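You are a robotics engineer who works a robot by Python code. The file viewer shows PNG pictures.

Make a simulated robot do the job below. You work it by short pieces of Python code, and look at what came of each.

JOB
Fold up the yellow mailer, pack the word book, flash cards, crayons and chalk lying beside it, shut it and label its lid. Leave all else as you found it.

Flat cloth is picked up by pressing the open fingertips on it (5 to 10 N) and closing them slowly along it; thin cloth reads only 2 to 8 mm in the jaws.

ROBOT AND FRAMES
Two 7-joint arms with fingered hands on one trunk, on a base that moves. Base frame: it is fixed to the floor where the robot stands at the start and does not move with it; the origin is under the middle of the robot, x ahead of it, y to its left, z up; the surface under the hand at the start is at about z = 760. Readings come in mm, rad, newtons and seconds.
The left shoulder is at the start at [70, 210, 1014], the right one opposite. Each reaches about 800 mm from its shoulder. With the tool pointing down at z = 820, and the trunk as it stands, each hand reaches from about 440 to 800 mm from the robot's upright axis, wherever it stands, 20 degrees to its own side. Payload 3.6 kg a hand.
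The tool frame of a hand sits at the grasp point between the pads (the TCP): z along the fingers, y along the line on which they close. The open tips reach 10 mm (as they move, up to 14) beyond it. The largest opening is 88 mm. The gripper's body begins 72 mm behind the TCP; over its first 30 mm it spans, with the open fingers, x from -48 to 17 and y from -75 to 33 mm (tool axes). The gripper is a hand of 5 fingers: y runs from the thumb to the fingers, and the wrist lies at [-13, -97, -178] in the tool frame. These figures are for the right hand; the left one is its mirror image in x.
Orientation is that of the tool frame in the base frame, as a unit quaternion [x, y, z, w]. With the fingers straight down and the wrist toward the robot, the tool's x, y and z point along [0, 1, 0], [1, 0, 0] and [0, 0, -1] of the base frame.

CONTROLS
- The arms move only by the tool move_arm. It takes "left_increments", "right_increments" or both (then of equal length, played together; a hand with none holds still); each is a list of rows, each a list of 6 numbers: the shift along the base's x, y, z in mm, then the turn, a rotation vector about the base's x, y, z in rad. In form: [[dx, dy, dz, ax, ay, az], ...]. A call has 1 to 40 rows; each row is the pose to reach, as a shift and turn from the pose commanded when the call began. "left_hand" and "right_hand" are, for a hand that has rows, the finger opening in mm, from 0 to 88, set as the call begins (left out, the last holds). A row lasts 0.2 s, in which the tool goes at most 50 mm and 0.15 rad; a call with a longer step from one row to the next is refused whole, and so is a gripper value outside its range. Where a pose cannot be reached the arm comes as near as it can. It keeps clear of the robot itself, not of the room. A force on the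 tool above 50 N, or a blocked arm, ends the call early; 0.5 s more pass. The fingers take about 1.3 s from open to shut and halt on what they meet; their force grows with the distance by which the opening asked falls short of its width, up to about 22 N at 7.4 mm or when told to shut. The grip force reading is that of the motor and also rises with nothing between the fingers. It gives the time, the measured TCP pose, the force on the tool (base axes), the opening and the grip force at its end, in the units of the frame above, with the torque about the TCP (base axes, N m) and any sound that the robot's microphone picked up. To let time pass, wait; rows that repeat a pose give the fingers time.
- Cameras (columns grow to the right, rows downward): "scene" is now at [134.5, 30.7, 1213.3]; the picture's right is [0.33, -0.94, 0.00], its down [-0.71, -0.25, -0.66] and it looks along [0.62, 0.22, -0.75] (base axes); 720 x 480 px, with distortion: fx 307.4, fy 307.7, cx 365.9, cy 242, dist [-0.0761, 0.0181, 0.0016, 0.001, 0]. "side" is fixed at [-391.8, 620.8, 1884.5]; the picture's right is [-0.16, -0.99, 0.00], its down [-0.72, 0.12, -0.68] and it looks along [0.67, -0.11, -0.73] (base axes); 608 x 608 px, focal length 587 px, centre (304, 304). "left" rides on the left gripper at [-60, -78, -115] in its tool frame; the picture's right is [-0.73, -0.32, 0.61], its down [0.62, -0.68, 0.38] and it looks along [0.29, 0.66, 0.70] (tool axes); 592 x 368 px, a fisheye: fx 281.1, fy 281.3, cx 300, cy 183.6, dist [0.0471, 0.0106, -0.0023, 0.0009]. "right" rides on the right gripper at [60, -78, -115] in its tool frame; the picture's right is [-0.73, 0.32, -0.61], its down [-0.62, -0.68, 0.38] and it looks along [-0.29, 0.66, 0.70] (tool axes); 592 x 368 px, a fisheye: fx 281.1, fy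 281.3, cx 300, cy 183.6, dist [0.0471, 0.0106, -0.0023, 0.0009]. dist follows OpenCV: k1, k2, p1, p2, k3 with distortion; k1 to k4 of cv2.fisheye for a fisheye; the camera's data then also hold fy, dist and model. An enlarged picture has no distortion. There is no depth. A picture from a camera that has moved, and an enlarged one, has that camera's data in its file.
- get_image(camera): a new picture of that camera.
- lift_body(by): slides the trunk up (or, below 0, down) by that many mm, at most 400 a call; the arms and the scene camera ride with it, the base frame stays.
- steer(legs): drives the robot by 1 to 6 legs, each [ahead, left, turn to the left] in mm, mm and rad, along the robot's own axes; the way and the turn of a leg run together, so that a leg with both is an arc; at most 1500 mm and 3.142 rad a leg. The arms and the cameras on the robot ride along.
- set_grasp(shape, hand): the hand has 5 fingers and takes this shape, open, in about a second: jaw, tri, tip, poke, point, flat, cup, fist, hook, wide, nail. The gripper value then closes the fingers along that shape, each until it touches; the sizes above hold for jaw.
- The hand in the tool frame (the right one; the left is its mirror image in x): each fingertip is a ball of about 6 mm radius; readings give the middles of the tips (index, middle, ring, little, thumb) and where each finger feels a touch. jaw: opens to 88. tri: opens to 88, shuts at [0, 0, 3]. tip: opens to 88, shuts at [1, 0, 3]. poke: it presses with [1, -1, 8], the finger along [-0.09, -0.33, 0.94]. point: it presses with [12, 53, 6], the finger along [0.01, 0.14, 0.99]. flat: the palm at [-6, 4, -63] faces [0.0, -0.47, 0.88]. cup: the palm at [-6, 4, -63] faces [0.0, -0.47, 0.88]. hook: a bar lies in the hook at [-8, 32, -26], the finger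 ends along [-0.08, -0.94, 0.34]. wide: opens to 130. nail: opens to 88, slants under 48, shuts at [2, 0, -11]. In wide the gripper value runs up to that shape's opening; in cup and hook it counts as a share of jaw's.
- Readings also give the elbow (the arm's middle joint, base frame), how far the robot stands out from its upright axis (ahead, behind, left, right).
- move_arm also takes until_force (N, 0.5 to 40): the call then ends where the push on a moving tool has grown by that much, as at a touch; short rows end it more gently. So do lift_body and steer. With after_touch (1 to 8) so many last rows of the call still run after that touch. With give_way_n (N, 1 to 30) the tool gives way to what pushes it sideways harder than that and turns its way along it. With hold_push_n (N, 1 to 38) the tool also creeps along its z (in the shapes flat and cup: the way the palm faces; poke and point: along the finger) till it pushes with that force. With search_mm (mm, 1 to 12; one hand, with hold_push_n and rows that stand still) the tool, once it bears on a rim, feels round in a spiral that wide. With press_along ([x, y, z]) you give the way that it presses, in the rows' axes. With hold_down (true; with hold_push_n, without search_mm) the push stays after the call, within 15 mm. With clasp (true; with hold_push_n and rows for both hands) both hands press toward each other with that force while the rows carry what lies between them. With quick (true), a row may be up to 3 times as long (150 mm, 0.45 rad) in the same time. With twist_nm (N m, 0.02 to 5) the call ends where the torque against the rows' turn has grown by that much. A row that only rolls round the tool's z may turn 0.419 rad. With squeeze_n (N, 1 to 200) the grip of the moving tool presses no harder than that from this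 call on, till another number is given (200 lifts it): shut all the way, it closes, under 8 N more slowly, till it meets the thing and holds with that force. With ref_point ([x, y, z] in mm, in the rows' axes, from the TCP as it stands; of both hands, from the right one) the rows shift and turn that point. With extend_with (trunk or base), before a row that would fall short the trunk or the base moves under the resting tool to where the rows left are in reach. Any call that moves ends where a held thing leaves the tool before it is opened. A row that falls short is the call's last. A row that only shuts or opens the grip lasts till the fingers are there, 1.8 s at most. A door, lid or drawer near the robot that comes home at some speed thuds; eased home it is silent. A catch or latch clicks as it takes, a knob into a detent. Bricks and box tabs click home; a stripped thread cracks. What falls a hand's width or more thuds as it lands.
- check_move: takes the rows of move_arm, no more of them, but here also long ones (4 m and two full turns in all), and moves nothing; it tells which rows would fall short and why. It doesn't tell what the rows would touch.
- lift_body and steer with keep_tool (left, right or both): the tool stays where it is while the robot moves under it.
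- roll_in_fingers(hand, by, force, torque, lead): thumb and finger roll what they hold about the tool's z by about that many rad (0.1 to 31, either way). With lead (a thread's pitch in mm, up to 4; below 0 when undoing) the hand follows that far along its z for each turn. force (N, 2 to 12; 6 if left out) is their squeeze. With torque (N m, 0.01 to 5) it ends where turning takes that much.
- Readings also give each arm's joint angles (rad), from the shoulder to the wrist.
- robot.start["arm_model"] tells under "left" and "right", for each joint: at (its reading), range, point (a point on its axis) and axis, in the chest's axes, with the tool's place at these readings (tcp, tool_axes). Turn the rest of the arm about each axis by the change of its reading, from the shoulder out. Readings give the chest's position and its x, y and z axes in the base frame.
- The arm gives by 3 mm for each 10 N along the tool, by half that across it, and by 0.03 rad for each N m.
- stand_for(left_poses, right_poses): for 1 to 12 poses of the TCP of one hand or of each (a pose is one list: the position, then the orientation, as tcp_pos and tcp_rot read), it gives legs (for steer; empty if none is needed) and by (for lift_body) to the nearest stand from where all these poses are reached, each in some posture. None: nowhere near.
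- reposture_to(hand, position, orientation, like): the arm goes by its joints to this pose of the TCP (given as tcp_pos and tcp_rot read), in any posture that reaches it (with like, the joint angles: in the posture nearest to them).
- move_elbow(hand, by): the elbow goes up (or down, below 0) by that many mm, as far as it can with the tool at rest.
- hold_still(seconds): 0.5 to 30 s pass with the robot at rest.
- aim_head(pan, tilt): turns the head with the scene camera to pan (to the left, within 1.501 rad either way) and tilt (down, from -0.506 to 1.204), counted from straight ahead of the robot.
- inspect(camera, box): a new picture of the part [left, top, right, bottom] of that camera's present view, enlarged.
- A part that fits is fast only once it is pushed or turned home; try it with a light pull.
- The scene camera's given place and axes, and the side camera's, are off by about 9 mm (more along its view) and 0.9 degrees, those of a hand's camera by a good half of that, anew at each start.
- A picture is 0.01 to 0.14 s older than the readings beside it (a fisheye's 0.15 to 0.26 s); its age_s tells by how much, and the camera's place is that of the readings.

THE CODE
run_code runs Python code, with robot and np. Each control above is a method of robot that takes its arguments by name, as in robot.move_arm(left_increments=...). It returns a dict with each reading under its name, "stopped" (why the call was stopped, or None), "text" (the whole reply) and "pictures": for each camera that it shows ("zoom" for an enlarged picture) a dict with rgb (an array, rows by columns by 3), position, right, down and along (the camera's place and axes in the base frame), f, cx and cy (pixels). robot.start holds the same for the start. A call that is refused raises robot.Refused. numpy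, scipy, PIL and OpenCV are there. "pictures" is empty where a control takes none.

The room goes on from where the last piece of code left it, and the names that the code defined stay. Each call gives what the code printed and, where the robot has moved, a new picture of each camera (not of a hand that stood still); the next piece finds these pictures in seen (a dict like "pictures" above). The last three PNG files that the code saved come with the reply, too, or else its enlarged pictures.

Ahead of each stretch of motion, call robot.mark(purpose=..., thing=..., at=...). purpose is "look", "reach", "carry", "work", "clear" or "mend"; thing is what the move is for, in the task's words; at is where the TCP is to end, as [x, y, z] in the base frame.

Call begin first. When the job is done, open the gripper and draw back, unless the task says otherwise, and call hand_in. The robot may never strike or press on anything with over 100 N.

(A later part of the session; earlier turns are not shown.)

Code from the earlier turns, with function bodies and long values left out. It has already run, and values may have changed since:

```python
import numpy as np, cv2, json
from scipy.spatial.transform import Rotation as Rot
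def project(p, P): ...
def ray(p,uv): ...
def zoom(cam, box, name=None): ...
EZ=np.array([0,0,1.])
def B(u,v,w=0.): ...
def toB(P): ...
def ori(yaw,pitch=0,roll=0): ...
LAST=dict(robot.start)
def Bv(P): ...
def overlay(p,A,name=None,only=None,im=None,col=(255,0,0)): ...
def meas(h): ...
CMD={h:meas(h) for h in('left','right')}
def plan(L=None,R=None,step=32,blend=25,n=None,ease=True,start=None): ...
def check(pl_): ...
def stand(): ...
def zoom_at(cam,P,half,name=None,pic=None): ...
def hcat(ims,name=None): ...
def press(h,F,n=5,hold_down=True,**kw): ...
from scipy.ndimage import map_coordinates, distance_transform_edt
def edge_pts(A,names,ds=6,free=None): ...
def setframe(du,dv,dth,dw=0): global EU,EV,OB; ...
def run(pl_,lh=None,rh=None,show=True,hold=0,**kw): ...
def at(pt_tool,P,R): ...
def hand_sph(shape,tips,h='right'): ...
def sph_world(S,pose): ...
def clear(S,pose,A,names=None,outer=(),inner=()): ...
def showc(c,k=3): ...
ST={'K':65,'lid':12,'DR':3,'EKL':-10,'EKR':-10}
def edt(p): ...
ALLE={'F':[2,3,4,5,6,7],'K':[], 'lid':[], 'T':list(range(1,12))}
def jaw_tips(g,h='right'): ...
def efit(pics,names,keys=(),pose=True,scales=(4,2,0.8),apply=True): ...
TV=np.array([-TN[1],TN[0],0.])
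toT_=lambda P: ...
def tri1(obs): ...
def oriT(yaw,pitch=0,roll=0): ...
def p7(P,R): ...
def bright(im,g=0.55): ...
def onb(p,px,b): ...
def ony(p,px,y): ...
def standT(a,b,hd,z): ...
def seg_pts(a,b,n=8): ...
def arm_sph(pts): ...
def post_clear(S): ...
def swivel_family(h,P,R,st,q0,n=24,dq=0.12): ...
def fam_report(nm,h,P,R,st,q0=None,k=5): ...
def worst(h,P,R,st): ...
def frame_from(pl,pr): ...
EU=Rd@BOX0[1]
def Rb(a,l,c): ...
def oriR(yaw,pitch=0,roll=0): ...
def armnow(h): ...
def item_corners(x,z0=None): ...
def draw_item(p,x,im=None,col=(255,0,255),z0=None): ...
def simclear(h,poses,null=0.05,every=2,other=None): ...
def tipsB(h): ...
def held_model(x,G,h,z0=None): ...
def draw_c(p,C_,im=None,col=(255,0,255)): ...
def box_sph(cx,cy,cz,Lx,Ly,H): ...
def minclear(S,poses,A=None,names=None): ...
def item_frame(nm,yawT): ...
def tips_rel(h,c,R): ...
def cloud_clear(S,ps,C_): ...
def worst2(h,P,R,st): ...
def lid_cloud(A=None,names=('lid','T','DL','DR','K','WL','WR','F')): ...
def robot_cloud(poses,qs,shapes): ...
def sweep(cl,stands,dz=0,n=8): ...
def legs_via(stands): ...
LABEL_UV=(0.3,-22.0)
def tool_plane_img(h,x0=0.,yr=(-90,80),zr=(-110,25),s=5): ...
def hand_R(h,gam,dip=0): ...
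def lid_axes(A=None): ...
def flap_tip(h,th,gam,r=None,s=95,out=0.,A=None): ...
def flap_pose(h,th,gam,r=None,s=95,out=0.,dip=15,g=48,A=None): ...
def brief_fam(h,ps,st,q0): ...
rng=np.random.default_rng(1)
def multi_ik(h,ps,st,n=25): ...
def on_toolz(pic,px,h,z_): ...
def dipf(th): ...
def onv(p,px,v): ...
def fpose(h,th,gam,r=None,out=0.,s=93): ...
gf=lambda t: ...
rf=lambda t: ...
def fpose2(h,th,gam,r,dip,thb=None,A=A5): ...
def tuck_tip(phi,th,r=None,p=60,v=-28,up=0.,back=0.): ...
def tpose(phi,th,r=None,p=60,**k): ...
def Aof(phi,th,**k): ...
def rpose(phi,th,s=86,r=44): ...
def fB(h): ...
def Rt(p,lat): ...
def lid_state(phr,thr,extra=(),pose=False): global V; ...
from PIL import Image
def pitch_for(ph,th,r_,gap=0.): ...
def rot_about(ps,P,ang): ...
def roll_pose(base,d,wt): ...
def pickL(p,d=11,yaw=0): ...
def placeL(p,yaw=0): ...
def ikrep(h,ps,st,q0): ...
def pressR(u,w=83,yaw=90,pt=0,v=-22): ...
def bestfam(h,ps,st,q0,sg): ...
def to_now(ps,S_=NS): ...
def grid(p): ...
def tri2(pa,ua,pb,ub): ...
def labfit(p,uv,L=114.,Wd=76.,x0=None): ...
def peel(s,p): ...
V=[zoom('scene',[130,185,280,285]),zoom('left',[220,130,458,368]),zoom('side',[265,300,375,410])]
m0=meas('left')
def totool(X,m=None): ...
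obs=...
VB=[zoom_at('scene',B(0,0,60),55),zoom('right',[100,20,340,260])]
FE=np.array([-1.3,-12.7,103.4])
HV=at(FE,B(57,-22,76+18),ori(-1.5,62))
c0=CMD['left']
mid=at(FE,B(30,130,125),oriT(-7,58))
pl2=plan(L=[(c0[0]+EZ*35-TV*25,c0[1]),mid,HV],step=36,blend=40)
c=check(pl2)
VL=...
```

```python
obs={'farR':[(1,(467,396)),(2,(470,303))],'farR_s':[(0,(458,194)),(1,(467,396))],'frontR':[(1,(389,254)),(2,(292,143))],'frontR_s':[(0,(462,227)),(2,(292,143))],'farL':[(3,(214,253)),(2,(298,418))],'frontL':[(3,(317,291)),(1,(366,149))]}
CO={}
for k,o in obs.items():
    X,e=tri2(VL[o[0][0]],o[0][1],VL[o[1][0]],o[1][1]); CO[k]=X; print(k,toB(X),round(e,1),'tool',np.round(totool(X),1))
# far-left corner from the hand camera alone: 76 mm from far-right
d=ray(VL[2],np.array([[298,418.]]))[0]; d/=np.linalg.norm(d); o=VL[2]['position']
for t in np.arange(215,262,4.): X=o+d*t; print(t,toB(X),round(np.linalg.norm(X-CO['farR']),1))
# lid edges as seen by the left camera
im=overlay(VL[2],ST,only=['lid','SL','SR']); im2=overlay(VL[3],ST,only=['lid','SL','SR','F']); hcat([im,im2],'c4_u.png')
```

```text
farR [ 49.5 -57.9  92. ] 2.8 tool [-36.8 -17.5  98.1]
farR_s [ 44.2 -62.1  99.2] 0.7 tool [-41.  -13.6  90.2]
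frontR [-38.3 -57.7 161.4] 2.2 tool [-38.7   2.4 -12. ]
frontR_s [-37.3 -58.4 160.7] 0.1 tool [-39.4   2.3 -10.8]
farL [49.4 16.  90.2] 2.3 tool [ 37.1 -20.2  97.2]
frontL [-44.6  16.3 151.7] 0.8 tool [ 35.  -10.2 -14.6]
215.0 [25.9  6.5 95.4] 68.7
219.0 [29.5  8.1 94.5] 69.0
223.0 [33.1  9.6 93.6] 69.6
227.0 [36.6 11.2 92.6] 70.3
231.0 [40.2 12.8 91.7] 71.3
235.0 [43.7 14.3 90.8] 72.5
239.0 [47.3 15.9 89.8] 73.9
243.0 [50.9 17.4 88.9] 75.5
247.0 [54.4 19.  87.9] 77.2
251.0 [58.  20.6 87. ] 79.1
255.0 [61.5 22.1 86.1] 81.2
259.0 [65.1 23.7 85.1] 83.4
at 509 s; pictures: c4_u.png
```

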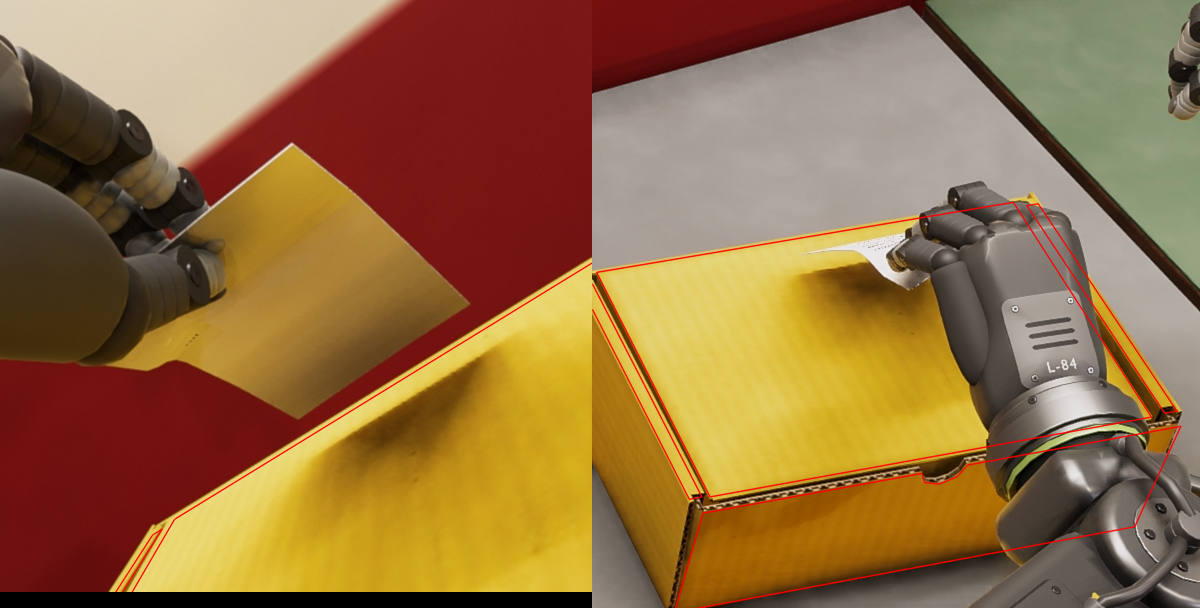

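```python
m0=meas('left'); GP=np.array([0,0,2.5]); g0=toB(m0[0]+m0[1]@GP); print(g0)
off=CMD['left'][0]-m0[0]
def lay(u,w,p): 
    q=at(GP,B(u,g0[1]-1.5,w),ori(-1.5,p)); return (q[0]+off,q[1])
WP=[lay(-18.5,143,62),lay(-18,137,62),lay(-24.5,128,63),lay(-30.5,118,65),lay(-35.5,106,67),lay(-39.3,94.5,68)]
pl2=plan(L=WP,step=9,blend=3); print(len(pl2['left']))
S0=hand_sph('jaw',LAST['left_fingertips'],'left'); S14=hand_sph('jaw',jaw_tips(12,'left'),'left')
print(showc(clear(S0,WP[-1],ST,['lid','F','SL','SR'])),'|',showc(clear(S14,WP[-1],ST,['lid','F','SL','SR'])))
W_=toT_(sph_world(S0,WP[-1])[:,:3]); print('lowest',(W_[:,2]-S0[:,3]).min())
simclear('left',pl2['left'],every=4); c=check(pl2)
if 'every row' in c['text']:
    robot.mark(purpose='carry',thing='label',at=[float(x) for x in WP[-1][0]])
    r=run(pl2,hold=1)
    VL=[zoom_at('scene',B(0,-10,85),55),zoom('right',[100,20,340,260]),zoom('left',[250,110,508,368]),zoom_at('side',B(0,-10,85),55)]
    TGT=Bv(np.array([[58,16,75.8],[58,-60,75.8],[-56,-60,74],[-56,16,74]]))
    def tg(p):
        im=p['rgb'].copy(); uv=project(p,TGT)-0.5; cv2.polylines(im,[(np.clip(uv,-1e4,1e4)*16).astype(np.int32)],True,(255,0,0),1,cv2.LINE_AA,4); return im
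    hcat([tg(VL[0]),tg(VL[1])],'c4_v.png'); hcat([tg(VL[2]),tg(VL[3])],'c4_v2.png')
```

```text
[-25.6 -19.3 152.5]
9
F-thumb4 7 @(-152,-19); lid-thumb3 10 @(301,-19); SR-index6 82 @(-38,-200) | lid-thumb0 3 @(273,-20); F-thumb4 3 @(-152,-19); SR-thumb3 85 @(-74,-200)
lowest 26.0
0 [301.0, 30.0, 152.0] e0 m0.42 [0.6, 0.1, -1.3, 1.3, -1.2, -1.0, 1.9] elbow [-31.0, 331.0, 220.0] poster 333
4 [295.0, 30.0, 123.0] e0 m0.43 [0.5, 0.0, -1.2, 1.1, -1.5, -1.0, 2.0] elbow [-52.0, 314.0, 205.0] poster 355
8 [285.0, 32.0, 97.0] e0 m0.38 [0.5, -0.0, -1.2, 1.0, -1.7, -1.0, 2.2] elbow [-62.0, 298.0, 201.0] poster 372
check: every row is in reach
left fingertips at the last pose, as now bent (base frame): [[597.0, 52.0, 860.0], [596.0, 67.0, 861.0], [591.0, 81.0, 857.0], [582.0, 92.0, 863.0], [593.0, 58.0, 852.0]]
t=511.3 stop=None
 left B[-43.5 -20.9  93.1] F[-0.6 -0.1  0.6] gap 0.1 gf 11.8 q[0.62, -0.0, -1.48, 0.97, -1.43, -1.14, 2.21]
 right B[ -22.2 -171.6  192.2] F[-0.3  1.2  0. ] gap 88.8 gf 0.0 q[1.81, 0.95, -2.23, 1.55, -0.82, 0.48, 2.3]
 {'left_touch': [[-6.3, 0.5, 2.8], [8.7, 0.0, 2.3], None, None, [-0.2, 0.3, 1.9]]}
   left off target [-1.5 -0.9 -2.4] rot 0.004
at 511 s; pictures: scene, left, side, c4_v.png, c4_v2.png
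```

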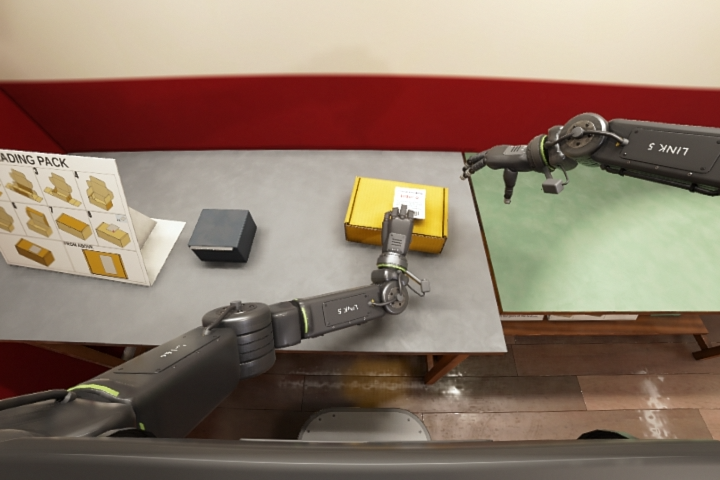

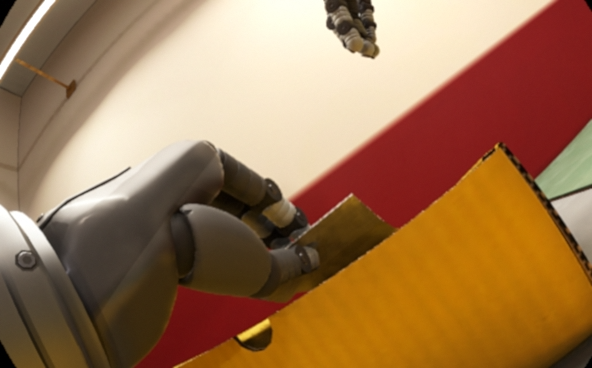

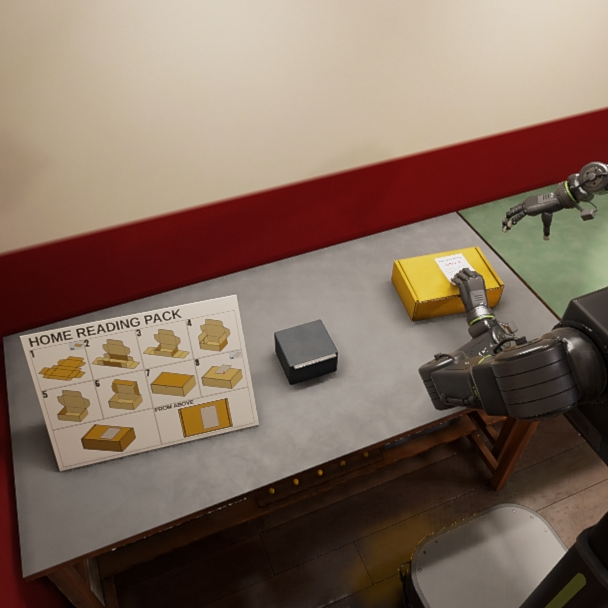

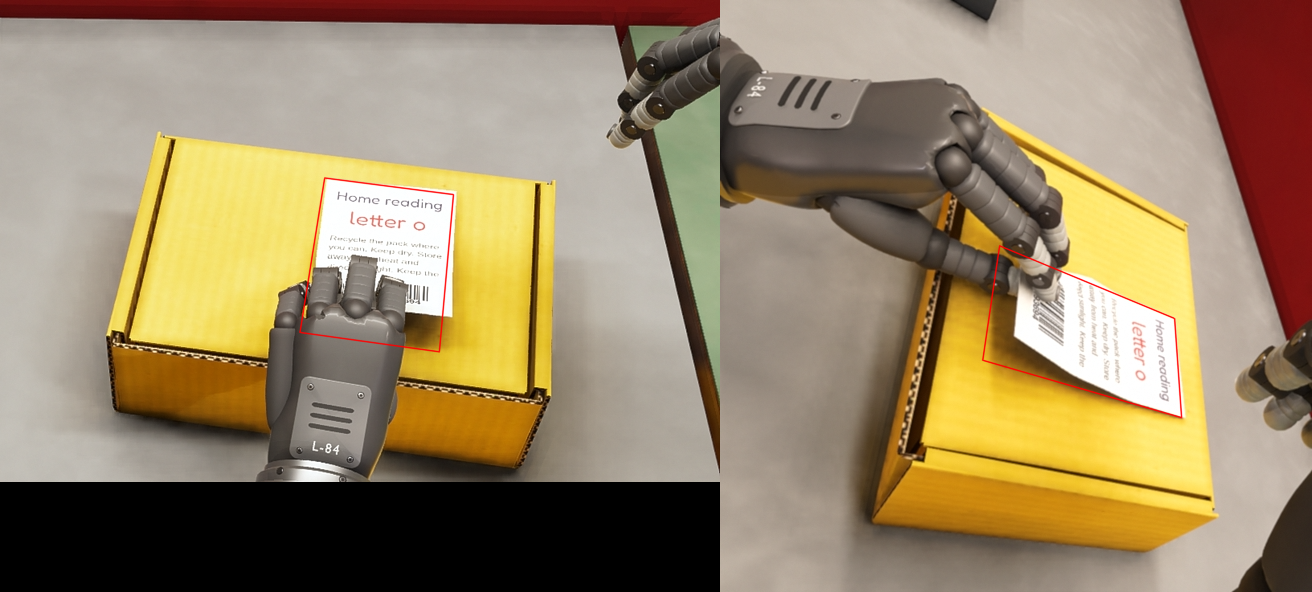

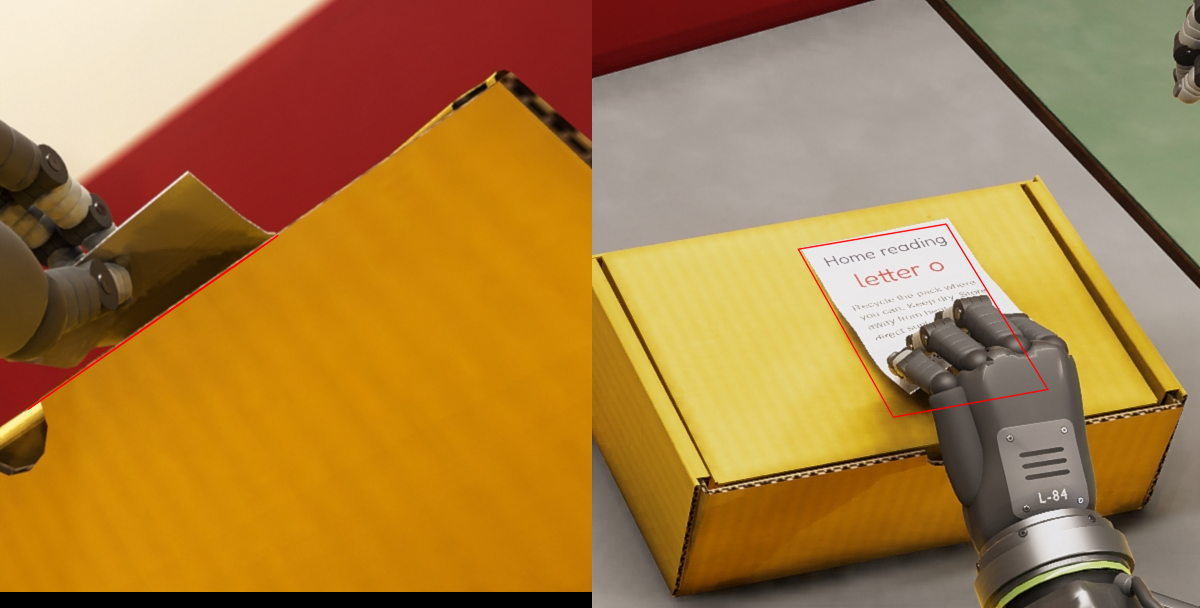

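```python
from scipy.optimize import minimize
def contacts(g,yaw):
    T_=jaw_tips(g)[[0,1,2,4],:2]; y=np.array([np.cos(np.radians(yaw)),np.sin(np.radians(yaw))]); x=np.array([-y[1],y[0]])
    return T_[:,:1]*x+T_[:,1:]*y
UU,VV=np.meshgrid(np.linspace(-56,58,24),np.linspace(-60,16,17)); LPts=np.c_[UU.ravel(),VV.ravel()]
def cover(X,C_):
    P=(X.reshape(-1,1,2)+C_[None]).reshape(-1,2); on=(P[:,0]>-57)&(P[:,0]<59)&(P[:,1]>-61)&(P[:,1]<17)
    out=np.maximum(0,np.maximum(np.maximum(-55-P[:,0],P[:,0]-57),np.maximum(-59-P[:,1],P[:,1]-15)))
    d=(np.linalg.norm(LPts[:,None]-P[None],axis=2)+4*out[None]).min(1)
    pen=np.maximum(0,np.maximum(-64-P[:,0],P[:,0]-70)).sum()
    return d,pen
best={}
for g in (22,30,38):
  for yaw in (75,):
    C_=contacts(g,yaw)
    for N in (8,10):
        bb=None
        for it in range(8):
            X0=np.c_[np.linspace(36,-48,N)+rng.normal(0,5,N),-22+np.tile([-12,12],N//2)+rng.normal(0,6,N)].ravel()
            s=minimize(lambda X:(lambda d,p:(d**6).mean()**(1/6)+p)(*cover(X,C_)),X0,method='L-BFGS-B',options=dict(maxiter=60,eps=0.3))
            if bb is None or s.fun<bb.fun: bb=s
        d,_=cover(bb.x,C_); best[(g,N)]=bb.x.reshape(-1,2); print(g,yaw,N,'max %.1f p90 %.1f mean %.1f'%(d.max(),np.percentile(d,90),d.mean()),np.round(bb.x.reshape(-1,2)).tolist())
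```

```text
22 75 8 max 17.5 p90 12.9 mean 7.9 [[38.0, -39.0], [24.0, -7.0], [21.0, -64.0], [-4.0, -24.0], [-4.0, -41.0], [-22.0, -8.0], [-37.0, -34.0], [-49.0, -12.0]]
22 75 10 max 13.7 p90 11.6 mean 7.0 [[40.0, -39.0], [28.0, -7.0], [24.0, -62.0], [5.0, -22.0], [10.0, -40.0], [-11.0, -3.0], [-17.0, -35.0], [-32.0, -12.0], [-43.0, -36.0], [-50.0, -14.0]]
30 75 8 max 15.2 p90 12.6 mean 7.8 [[41.0, -46.0], [27.0, -13.0], [20.0, -69.0], [-0.0, -15.0], [1.0, -37.0], [-24.0, -28.0], [-47.0, -37.0], [-48.0, -12.0]]
30 75 10 max 14.2 p90 11.2 mean 7.0 [[37.0, -37.0], [42.0, -11.0], [26.0, -63.0], [12.0, -12.0], [9.0, -33.0], [-7.0, -15.0], [-18.0, -34.0], [-28.0, -13.0], [-46.0, -33.0], [-49.0, -12.0]]
38 75 8 max 17.6 p90 12.8 mean 7.8 [[26.0, -68.0], [26.0, -11.0], [20.0, -34.0], [5.0, -15.0], [-12.0, -33.0], [-24.0, -14.0], [-45.0, -34.0], [-48.0, -13.0]]
38 75 10 max 16.9 p90 11.2 mean 7.2 [[33.0, -77.0], [38.0, -59.0], [20.0, -34.0], [23.0, -14.0], [-6.0, -51.0], [-2.0, -25.0], [-23.0, -26.0], [-48.0, -14.0], [-49.0, -35.0], [-30.0, -5.0]]
at 511 s; pictures: none, as the robot has not moved
```

```python
RP=ori(72,0)@Rot.from_rotvec([0,np.radians(4),0]).as_matrix()
def lidw(u): return 75.85-(77.6-u)*np.tan(np.radians(1.0))
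def dab(u,v,h): return (B(u,v,lidw(u)+9+h),RP)
DABS=[(37,-37),(26,-63),(40,-11),(12,-12),(9,-33),(-7,-15),(-18,-34),(-28,-13),(-46,-33),(-49,-12)]
for p in DABS[:3]+DABS[-2:]: print(p,bestfam('right',dab(*p,0),stand(),np.array(LAST['right_joint angles']),1))
CMD['right']=meas('right')
plR=plan(R=[dab(30,-60,50),dab(37,-37,12)],step=32,blend=25); print(len(plR['right']))
simclear('right',plR['right']+[dab(37,-37,0)]+[dab(*p,0) for p in DABS[1:]],every=2)
S30R=hand_sph('jaw',jaw_tips(30),'right'); S88R=hand_sph('jaw',jaw_tips(88),'right')
WLs=np.c_[sph_world(S0,meas('left'))[:,:3],S0[:,3]]
def gapto(S,ps,W_): 
    A_=sph_world(S,ps)[:,:3]; return (np.linalg.norm(A_[:,None]-W_[None,:,:3],axis=2)-S[:,3:]-W_[None,:,3]).min()
print([round(gapto(S30R,ps,WLs)) for ps in plR['right']+[dab(37,-37,0)]], [round(gapto(S88R,ps,WLs)) for ps in plR['right'][:4]])
c=check({'right':plR['right']+[dab(37,-37,-6)]})
```

```text
(37, -37) m0.52 d591 [1.3, 0.3, -2.0, 0.6, -0.6, 0.8, 1.9]
(26, -63) m0.63 d578 [1.3, 0.4, -1.9, 0.8, -0.7, 0.8, 2.0]
(40, -11) m0.35 d598 [1.3, 0.1, -2.1, 0.4, -0.4, 0.9, 1.9]
(-46, -33) m0.56 d516 [1.4, 0.6, -1.9, 1.3, -1.1, 0.6, 2.4]
(-49, -12) m0.52 d517 [1.4, 0.5, -2.0, 1.3, -1.1, 0.5, 2.5]
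7
0 [289.0, -107.0, 186.0] e0 m0.50 [1.7, 0.9, -2.1, 1.5, -0.9, 0.6, 2.4] elbow [-11.0, -315.0, 469.0] poster 751
2 [320.0, -63.0, 160.0] e0 m0.69 [1.5, 0.7, -1.9, 1.2, -1.0, 0.7, 2.3] elbow [29.0, -269.0, 434.0] poster 705
4 [348.0, -20.0, 132.0] e0 m0.58 [1.4, 0.5, -1.8, 0.9, -0.9, 0.8, 2.2] elbow [60.0, -204.0, 400.0] poster 662
6 [360.0, 2.0, 98.0] e0 m0.53 [1.3, 0.3, -1.7, 0.6, -1.0, 0.9, 2.1] elbow [68.0, -155.0, 372.0] poster 642
8 [345.0, -22.0, 86.0] e0 m0.56 [1.2, 0.4, -1.6, 0.8, -1.0, 0.9, 2.1] elbow [57.0, -186.0, 366.0] poster 665
10 [339.0, 31.0, 85.0] e0 m0.63 [1.2, 0.4, -1.7, 0.8, -1.1, 0.8, 2.2] elbow [62.0, -168.0, 365.0] poster 613
12 [320.0, 31.0, 85.0] e0 m0.67 [1.3, 0.4, -1.7, 1.0, -1.1, 0.7, 2.3] elbow [56.0, -192.0, 370.0] poster 612
14 [300.0, 36.0, 85.0] e0 m0.56 [1.3, 0.5, -1.7, 1.1, -1.2, 0.7, 2.4] elbow [51.0, -208.0, 376.0] poster 606
16 [279.0, 41.0, 84.0] e0 m0.46 [1.3, 0.5, -1.8, 1.3, -1.2, 0.6, 2.5] elbow [48.0, -221.0, 385.0] poster 602
[121, 101, 84, 72, 66, 65, 63, 64] [109, 91, 79, 72]
check: every row is in reach
right fingertips at the last pose, as now bent (base frame): [[680.0, 98.0, 839.0], [693.0, 96.0, 836.0], [708.0, 93.0, 839.0], [720.0, 87.0, 854.0], [662.0, 0.0, 840.0]]
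at 511 s; pictures: scene, side
```

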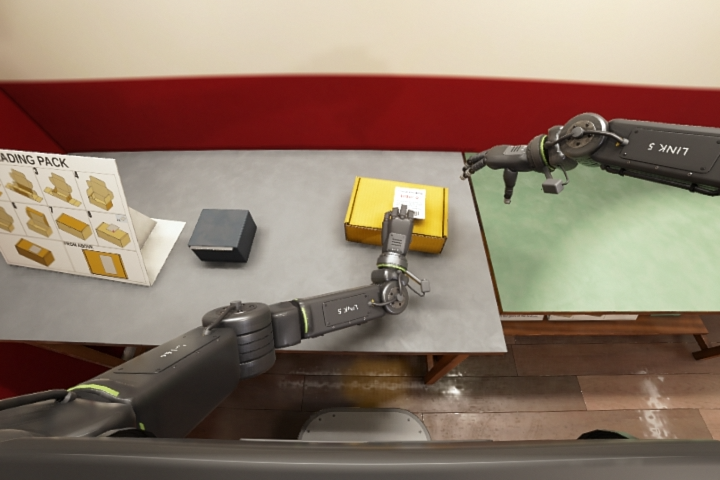

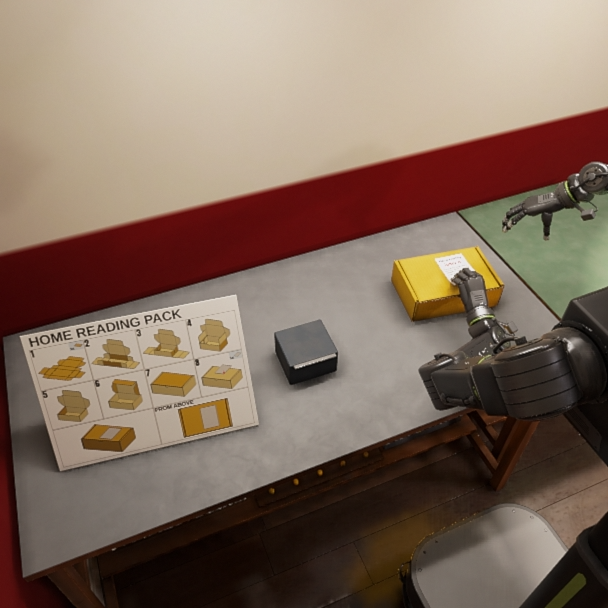

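```python
plR=plan(R=[dab(30,-56,45),dab(35,-35,14),dab(35,-35,3)],step=28,blend=14)
robot.mark(purpose='work',thing='label',at=[float(x) for x in dab(35,-35,0)[0]])
r=run(plR,rh=30)
print(toB(tipsB('right')))
r=press('right',10,n=5)
p,Rm=meas('right'); print(toB(tipsB('right')),LAST['right_fingertips'],[None if t is None else toB(p+Rm@np.array(t)).tolist() for t in r.get('right_touch',[])],r.get('heard'))
VL=[zoom_at('scene',B(0,-10,85),55),zoom('right',[120,110,420,368]),zoom_at('side',B(0,-10,85),55)]
hcat([tg(p) for p in VL],'c4_w.png')
```

```text
t=513.6 stop=None
 left B[-43.3 -20.5  93. ] F[-0.1 -0.7 -0.7] gap 0.1 gf 12.1 q[0.62, -0.0, -1.48, 0.97, -1.43, -1.14, 2.21]
 right B[ 35.1 -34.   88.7] F[ 0.   0.6 -0.5] gap 30.1 gf 0.0 q[1.35, 0.3, -1.97, 0.65, -0.62, 0.79, 1.99]
 {'left_touch': [[-3.9, 0.2, 1.9], [8.5, -0.5, 2.5], None, None, [-0.4, 0.2, 1.8]]}
   right off target [0.1 1.  1.6] rot 0.001
[[ 36.5 -12.5  86.3]
 [ 49.7 -16.7  85.7]
 [ 63.2 -20.   86.8]
 [ 76.2 -22.1  96.2]
 [ 28.3 -54.1  87.6]]
t=515.1 stop=None
 left B[-43.6 -20.4  93.5] F[ 0.5  0.4 -0.9] gap 0.1 gf 11.2 q[0.62, -0.0, -1.48, 0.96, -1.43, -1.14, 2.21]
 right B[ 35.  -32.9  84.4] F[-0.6  1.5 11. ] gap 31.0 gf 0.1 q[1.34, 0.29, -1.96, 0.62, -0.62, 0.79, 1.97]
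 {'left_mean force': [0.91, -0.36, -0.49], 'left_touch': [[-4.3, 1.2, 1.9], [8.6, -0.2, 2.3], None, None, [-0.1, 0.3, 2.5]], 'right_mean force': [-0.23, 0.72, 7.35], 'right_still pressing with': 10, 'right_touch': [None, [-12.8, 17.5, 7.9], None, None, [-4.6, -22.0, 9.4]]}
[[ 36.5 -11.4  82.2]
 [ 49.1 -18.   81.9]
 [ 63.1 -19.   82.8]
 [ 76.1 -21.2  92.1]
 [ 27.9 -54.1  82. ]] [[5.1, 20.9, 2.7], [-8.9, 18.5, 2.0], [-22.5, 22.0, 0.3], [-34.9, 24.0, -9.9], [-0.1, -22.4, 2.2]] [None, [52.086640410228384, -20.031541405823344, 75.77720893555204], None, None, [31.871489638959066, -54.95444927294897, 74.56140245460801]] None
at 515 s; pictures: scene, right, side, c4_w.png
```

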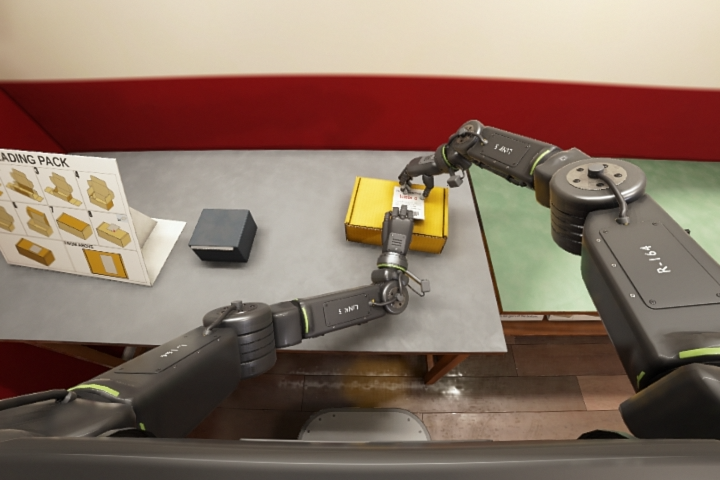

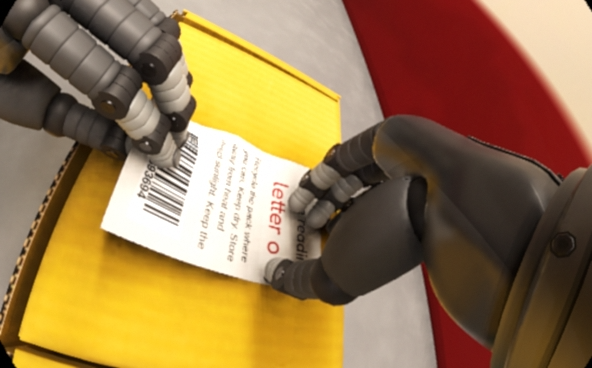

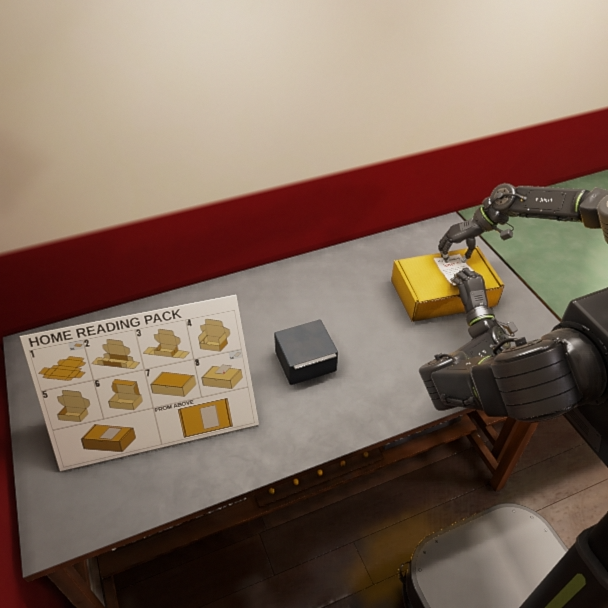

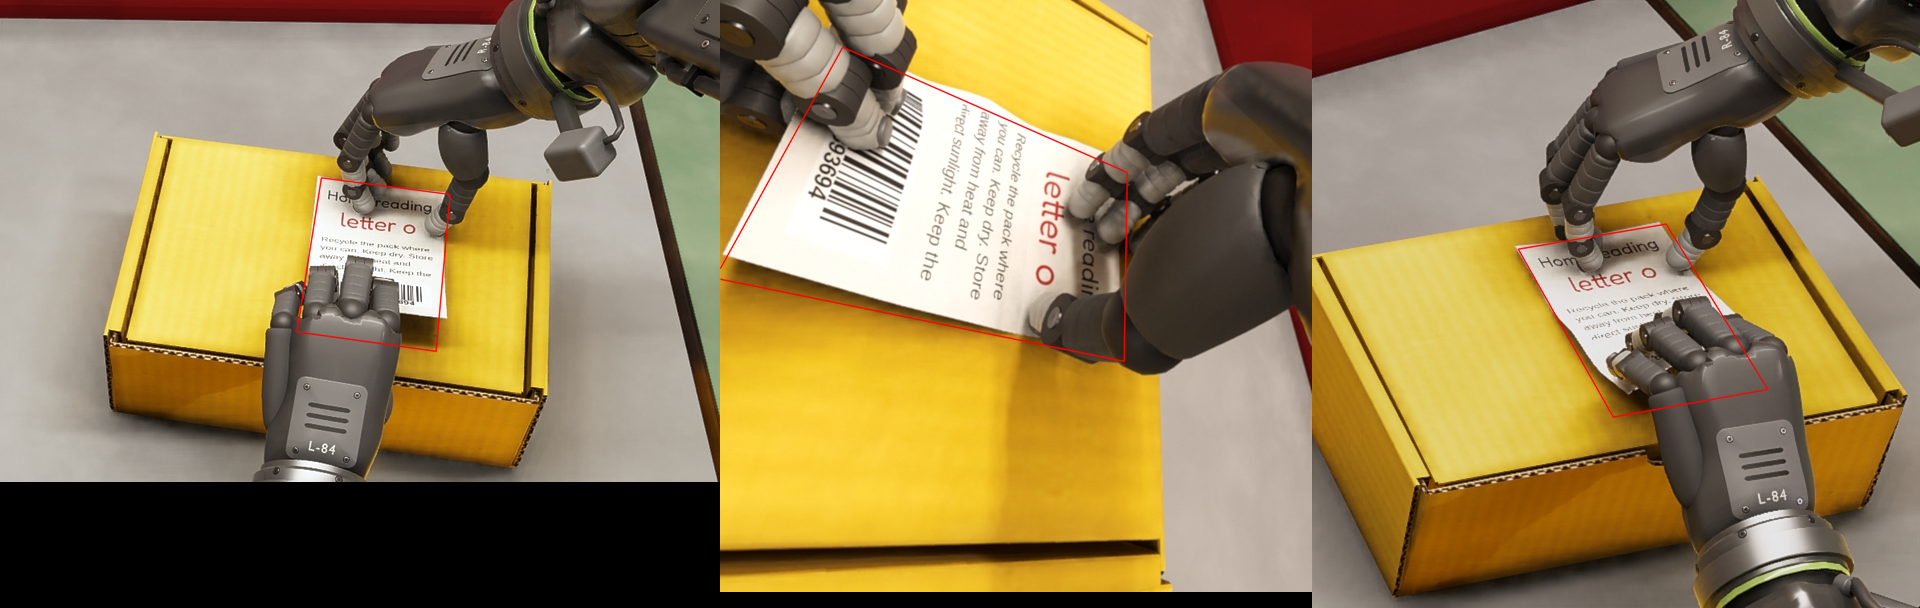

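```python
c0=CMD['left']
rows=[(c0[0]+EZ*3,c0[1])]*2+[(c0[0]+EZ*4-EU*d+EZ*e,c0[1]) for d,e in((4,0),(12,0.5),(24,2),(42,7))]
LREST=(B(-175,45,135),ori(0,60))
tail=plan(L=[LREST],step=30,start={'left':rows[-1]})['left']
pl2={'left':rows+tail}
print([round(clear(S14,ps,ST,['lid','F'])[0][0]) for ps in pl2['left']])
c=check(pl2)
if 'every row' in c['text']:
    robot.mark(purpose='clear',thing='label',at=[float(x) for x in LREST[0]])
    r=run(pl2,lh=13)
    VL=[zoom_at('scene',B(0,-10,85),45),zoom('right',[60,90,360,368]),zoom_at('left',B(0,-22,76),70)]
    hcat([tg(p) for p in VL],'c4_x.png')
```

```text
[6, 6, 6, 7, 8, 12, 23, 43, 64, 86, 99]
check: every row is in reach
left fingertips at the last pose, as now bent (base frame): [[459.0, 108.0, 899.0], [458.0, 120.0, 899.0], [452.0, 134.0, 897.0], [444.0, 146.0, 903.0], [454.0, 111.0, 892.0]]
t=519.2 stop=None
 left B[-175.    45.2  134.7] F[ 0.2 -0.3  0.2] gap 13.0 gf 0.1 q[0.35, 0.44, -1.36, 1.83, -1.31, -1.17, 1.72]
 right B[ 33.1 -33.4  85.7] F[-2.4 -2.6  9.9] gap 31.1 gf 0.0 q[1.34, 0.29, -1.96, 0.61, -0.62, 0.8, 1.96]
 {'left_touch': [None, None, None, None, [0.5, -7.8, 1.4]], 'right_still pressing with': 10, 'right_touch': [None, [-12.8, 18.5, 9.5], None, None, None]}
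   left off target [ 0.   0.2 -0.3] rot 0.003
at 519 s; pictures: scene, left, side, c4_x.png
```

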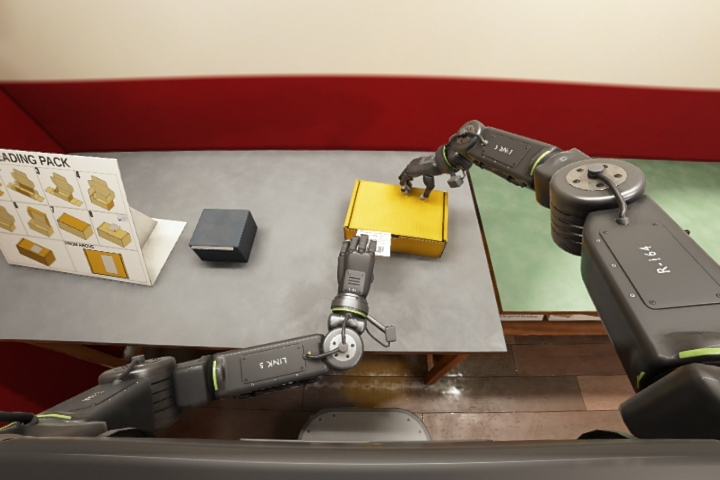

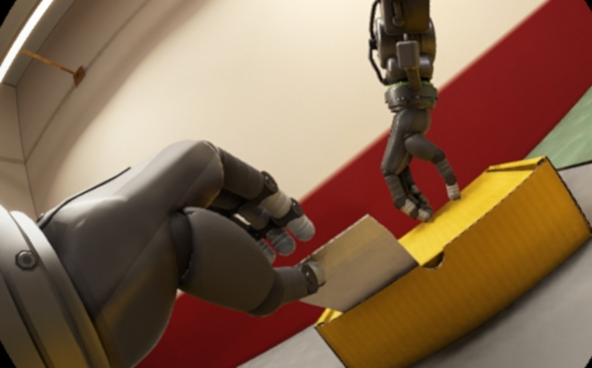

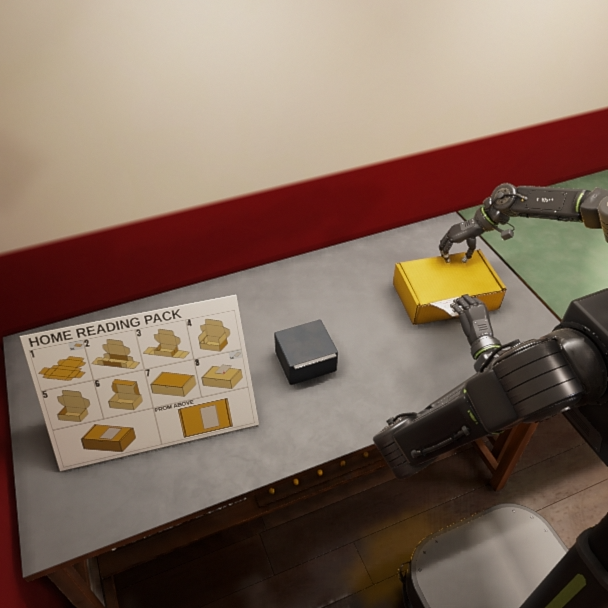

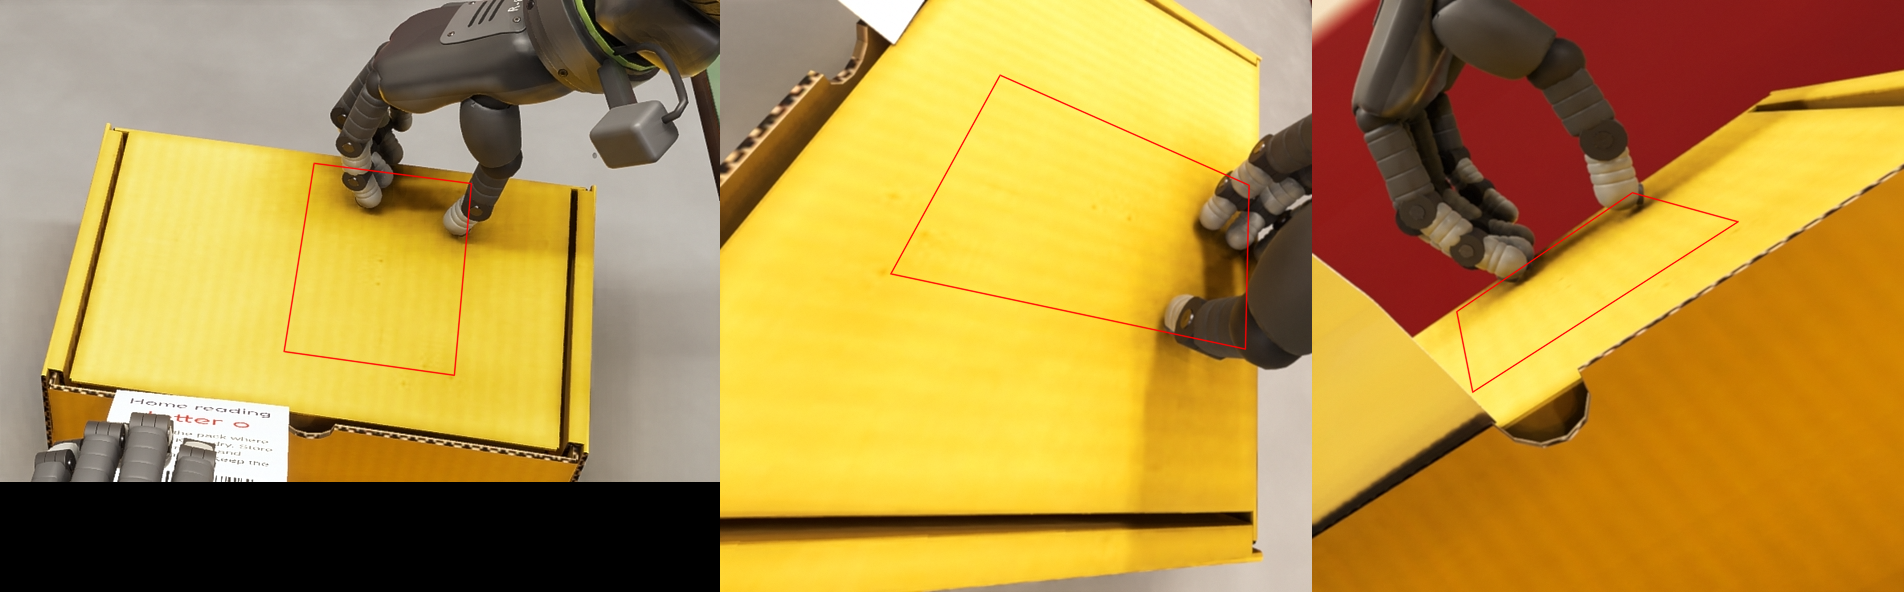

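```python
VL=[zoom('left',[270,225,370,325]),zoom('left',[250,190,430,368]),zoom('scene',[325,215,415,275]),zoom('side',[420,280,490,340]),zoom('right',[0,0,200,200])]
hcat([VL[0]['rgb'],VL[1]['rgb']],'c4_y.png'); hcat([VL[2]['rgb'],VL[3]['rgb']],'c4_y2.png'); hcat([VL[4]['rgb']],'c4_y3.png')
print(LAST['left_fingertips'],LAST['left_touch']); print(r['text'][:1500])
```

```text
[[-4.8, 11.6, 3.6], [9.9, 12.2, 2.9], [23.3, 11.6, -0.5], [34.8, 14.2, -9.9], [-0.9, -14.3, 3.1]] [None, None, None, None, [0.5, -7.8, 1.4]]
clock: 519.2
left_tcp_pos: [455.4, 112.5, 896.9]
left_tcp_rot: [0.586, 0.637, 0.368, 0.34]
left_force: [0.2, -0.3, 0.2]
left_ft_torque: [-0.01, 0.01, 0.02]
left_finger_gap: 13.0
left_grip_force: 0.1
left_shape: wide
left_fingertips: [[-4.8, 11.6, 3.6], [9.9, 12.2, 2.9], [23.3, 11.6, -0.5], [34.8, 14.2, -9.9], [-0.9, -14.3, 3.1]]
left_touch: [-, -, -, -, [0.5, -7.8, 1.4]]
left_joint angles: [0.346, 0.438, -1.36, 1.834, -1.314, -1.169, 1.721]
left_elbow: [102.2, 356.0, 953.8]
right_tcp_pos: [669.3, 51.5, 847.9]
right_tcp_rot: [0.116, 0.993, 0.007, -0.032]
right_force: [-2.2, -2.8, 9.9]
right_still pressing with: 10
right_ft_torque: [0.13, -0.07, 0.03]
right_finger_gap: 31.1
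right_grip_force: 0.0
right_shape: wide
right_fingertips: [[5.1, 20.9, 2.7], [-8.8, 20.9, 3.1], [-22.5, 22.0, 0.3], [-34.9, 24.0, -9.9], [-0.1, -22.4, 2.2]]
right_touch: [-, [-12.8, 18.5, 9.5], -, -, -]
right_joint angles: [1.335, 0.293, -1.96, 0.614, -0.616, 0.796, 1.965]
right_elbow: [429.4, -166.9, 1140.9]
left joints allow a turn about the tool's z of: [3.491, -1.222]
trunk travel left (down, up): [-759.0, 181.0]
robot x, y, heading: [16.4, 7.7, 0.249]
stands out: [708.0, 267.0, 377.0, 343.0]
chest position: [12.4, 6.9, 1224.4]
chest axes: [[0.9686, 0.2486, -0.0007], [-0.2486, 0.9686, 0.0003], [0.0007, -0.0001, 1.0]]
head pan, tilt: [0.0, 1.002]
at 519 s; pictures: c4_y.png, c4_y2.png, c4_y3.png
```

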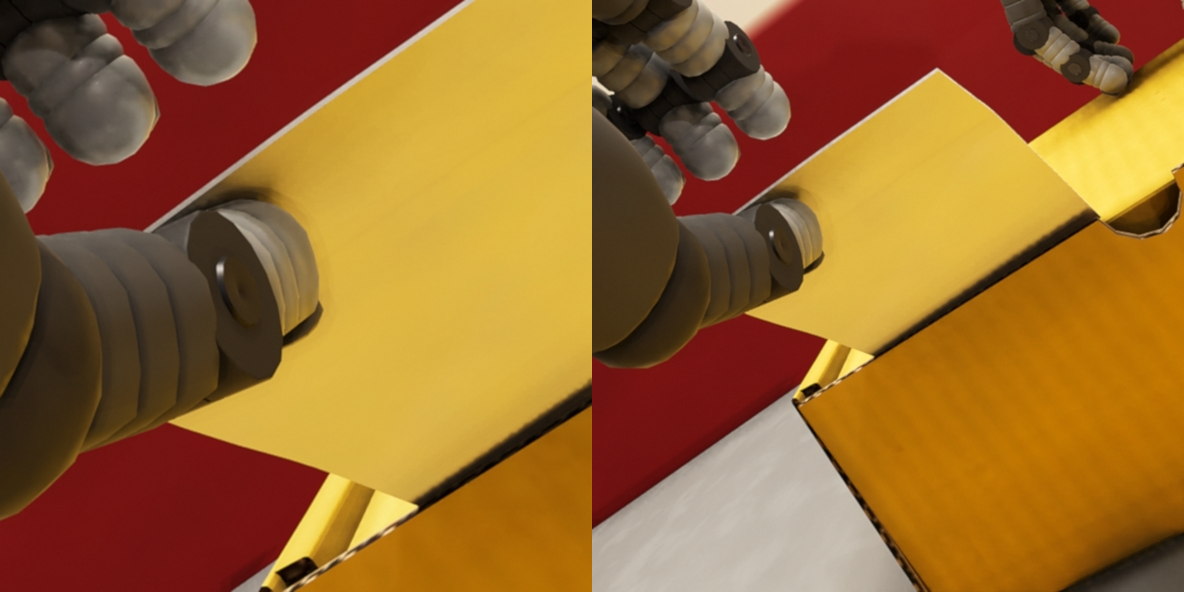

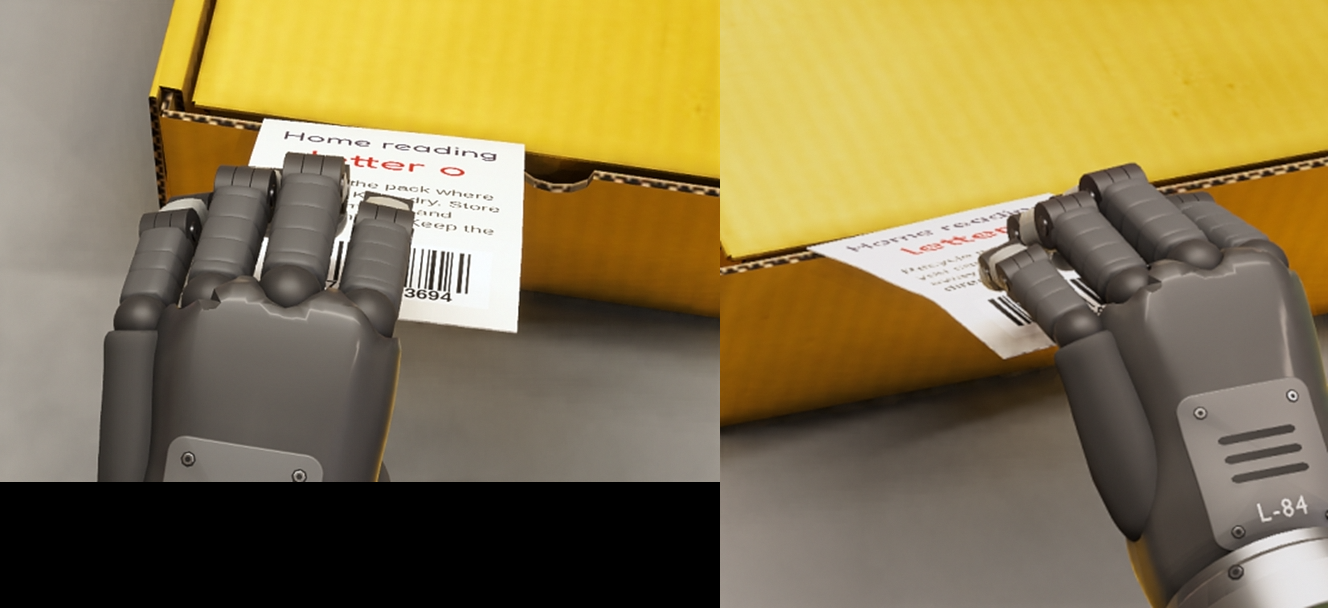

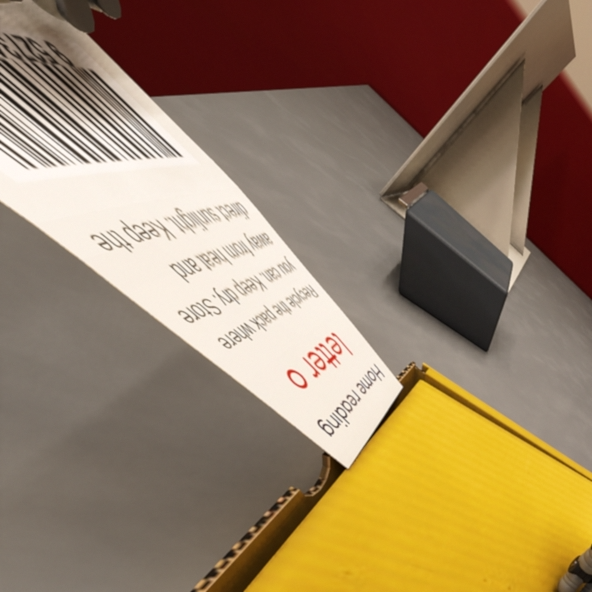

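```python
VB=[zoom_at('scene',B(0,0,60),55),zoom('right',[0,0,400,368]),zoom_at('side',B(0,0,60),55)]
best_=sorted((round(float(np.mean([np.minimum(map_coordinates(edt(p),(project(p,Bv(edge_pts(ST,['F','SL','SR','lid'],ds=4,free=ALLE)+[du,dv,0]))-0.5).T[::-1],order=1,mode='nearest'),8).mean() for p in VB[:1]])),2),du,dv) for du in range(-16,6,2) for dv in range(-6,8,2)); print(best_[:3])
setframe(-8,0,0)
for vv in (VB[:1],VB[1:2],VB[2:],VB[:2]): efit(vv,['F','WL','WR','SL','SR','lid'],keys=(),pose=True,apply=False)
hcat([overlay(p,ST,only=['lid','F','SR','SL']) for p in VB],'c4_z.png')
obs={'farR':[(2,(524,144)),(4,(348,468))],'farL':[(2,(264,119)),(4,(402,386))],'farL2':[(3,(87,246)),(4,(402,386))],'frontR':[(2,(517,333)),(1,(345,68))]}
for k,o in obs.items():
    X,e=tri2(VL[o[0][0]],o[0][1],VL[o[1][0]],o[1][1]); CO[k]=X; print(k,toB(X),round(e,1),'tool',np.round(totool(X),1))
```

```text
[(1.46, -4, -6), (1.58, -4, -2), (1.61, -4, -4)]
efit {'du': 1.34, 'dv': -0.59, 'dth': -0.99} inliers 92/132
efit {'du': -0.97, 'dv': 0.61, 'dth': 0.26} inliers 48/132
efit {'du': 3.26, 'dv': -0.35, 'dth': 0.03} inliers 79/132
efit {'du': 1.32, 'dv': 0.22, 'dth': -1.04} inliers 140/264
farR [-77.7  10.1  74. ] 0.4 tool [-34.8  -8.1 107.7]
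farL [-82.6  85.5  74.9] 0.5 tool [ 40.5  -9.8 102.9]
farL2 [-82.   86.6  74.7] 2.5 tool [ 41.7  -9.6 103.5]
frontR [-174.5    4.6  130.8] 1.1 tool [-40.6  -7.1  -4.5]
at 519 s; pictures: c4_z.png
```

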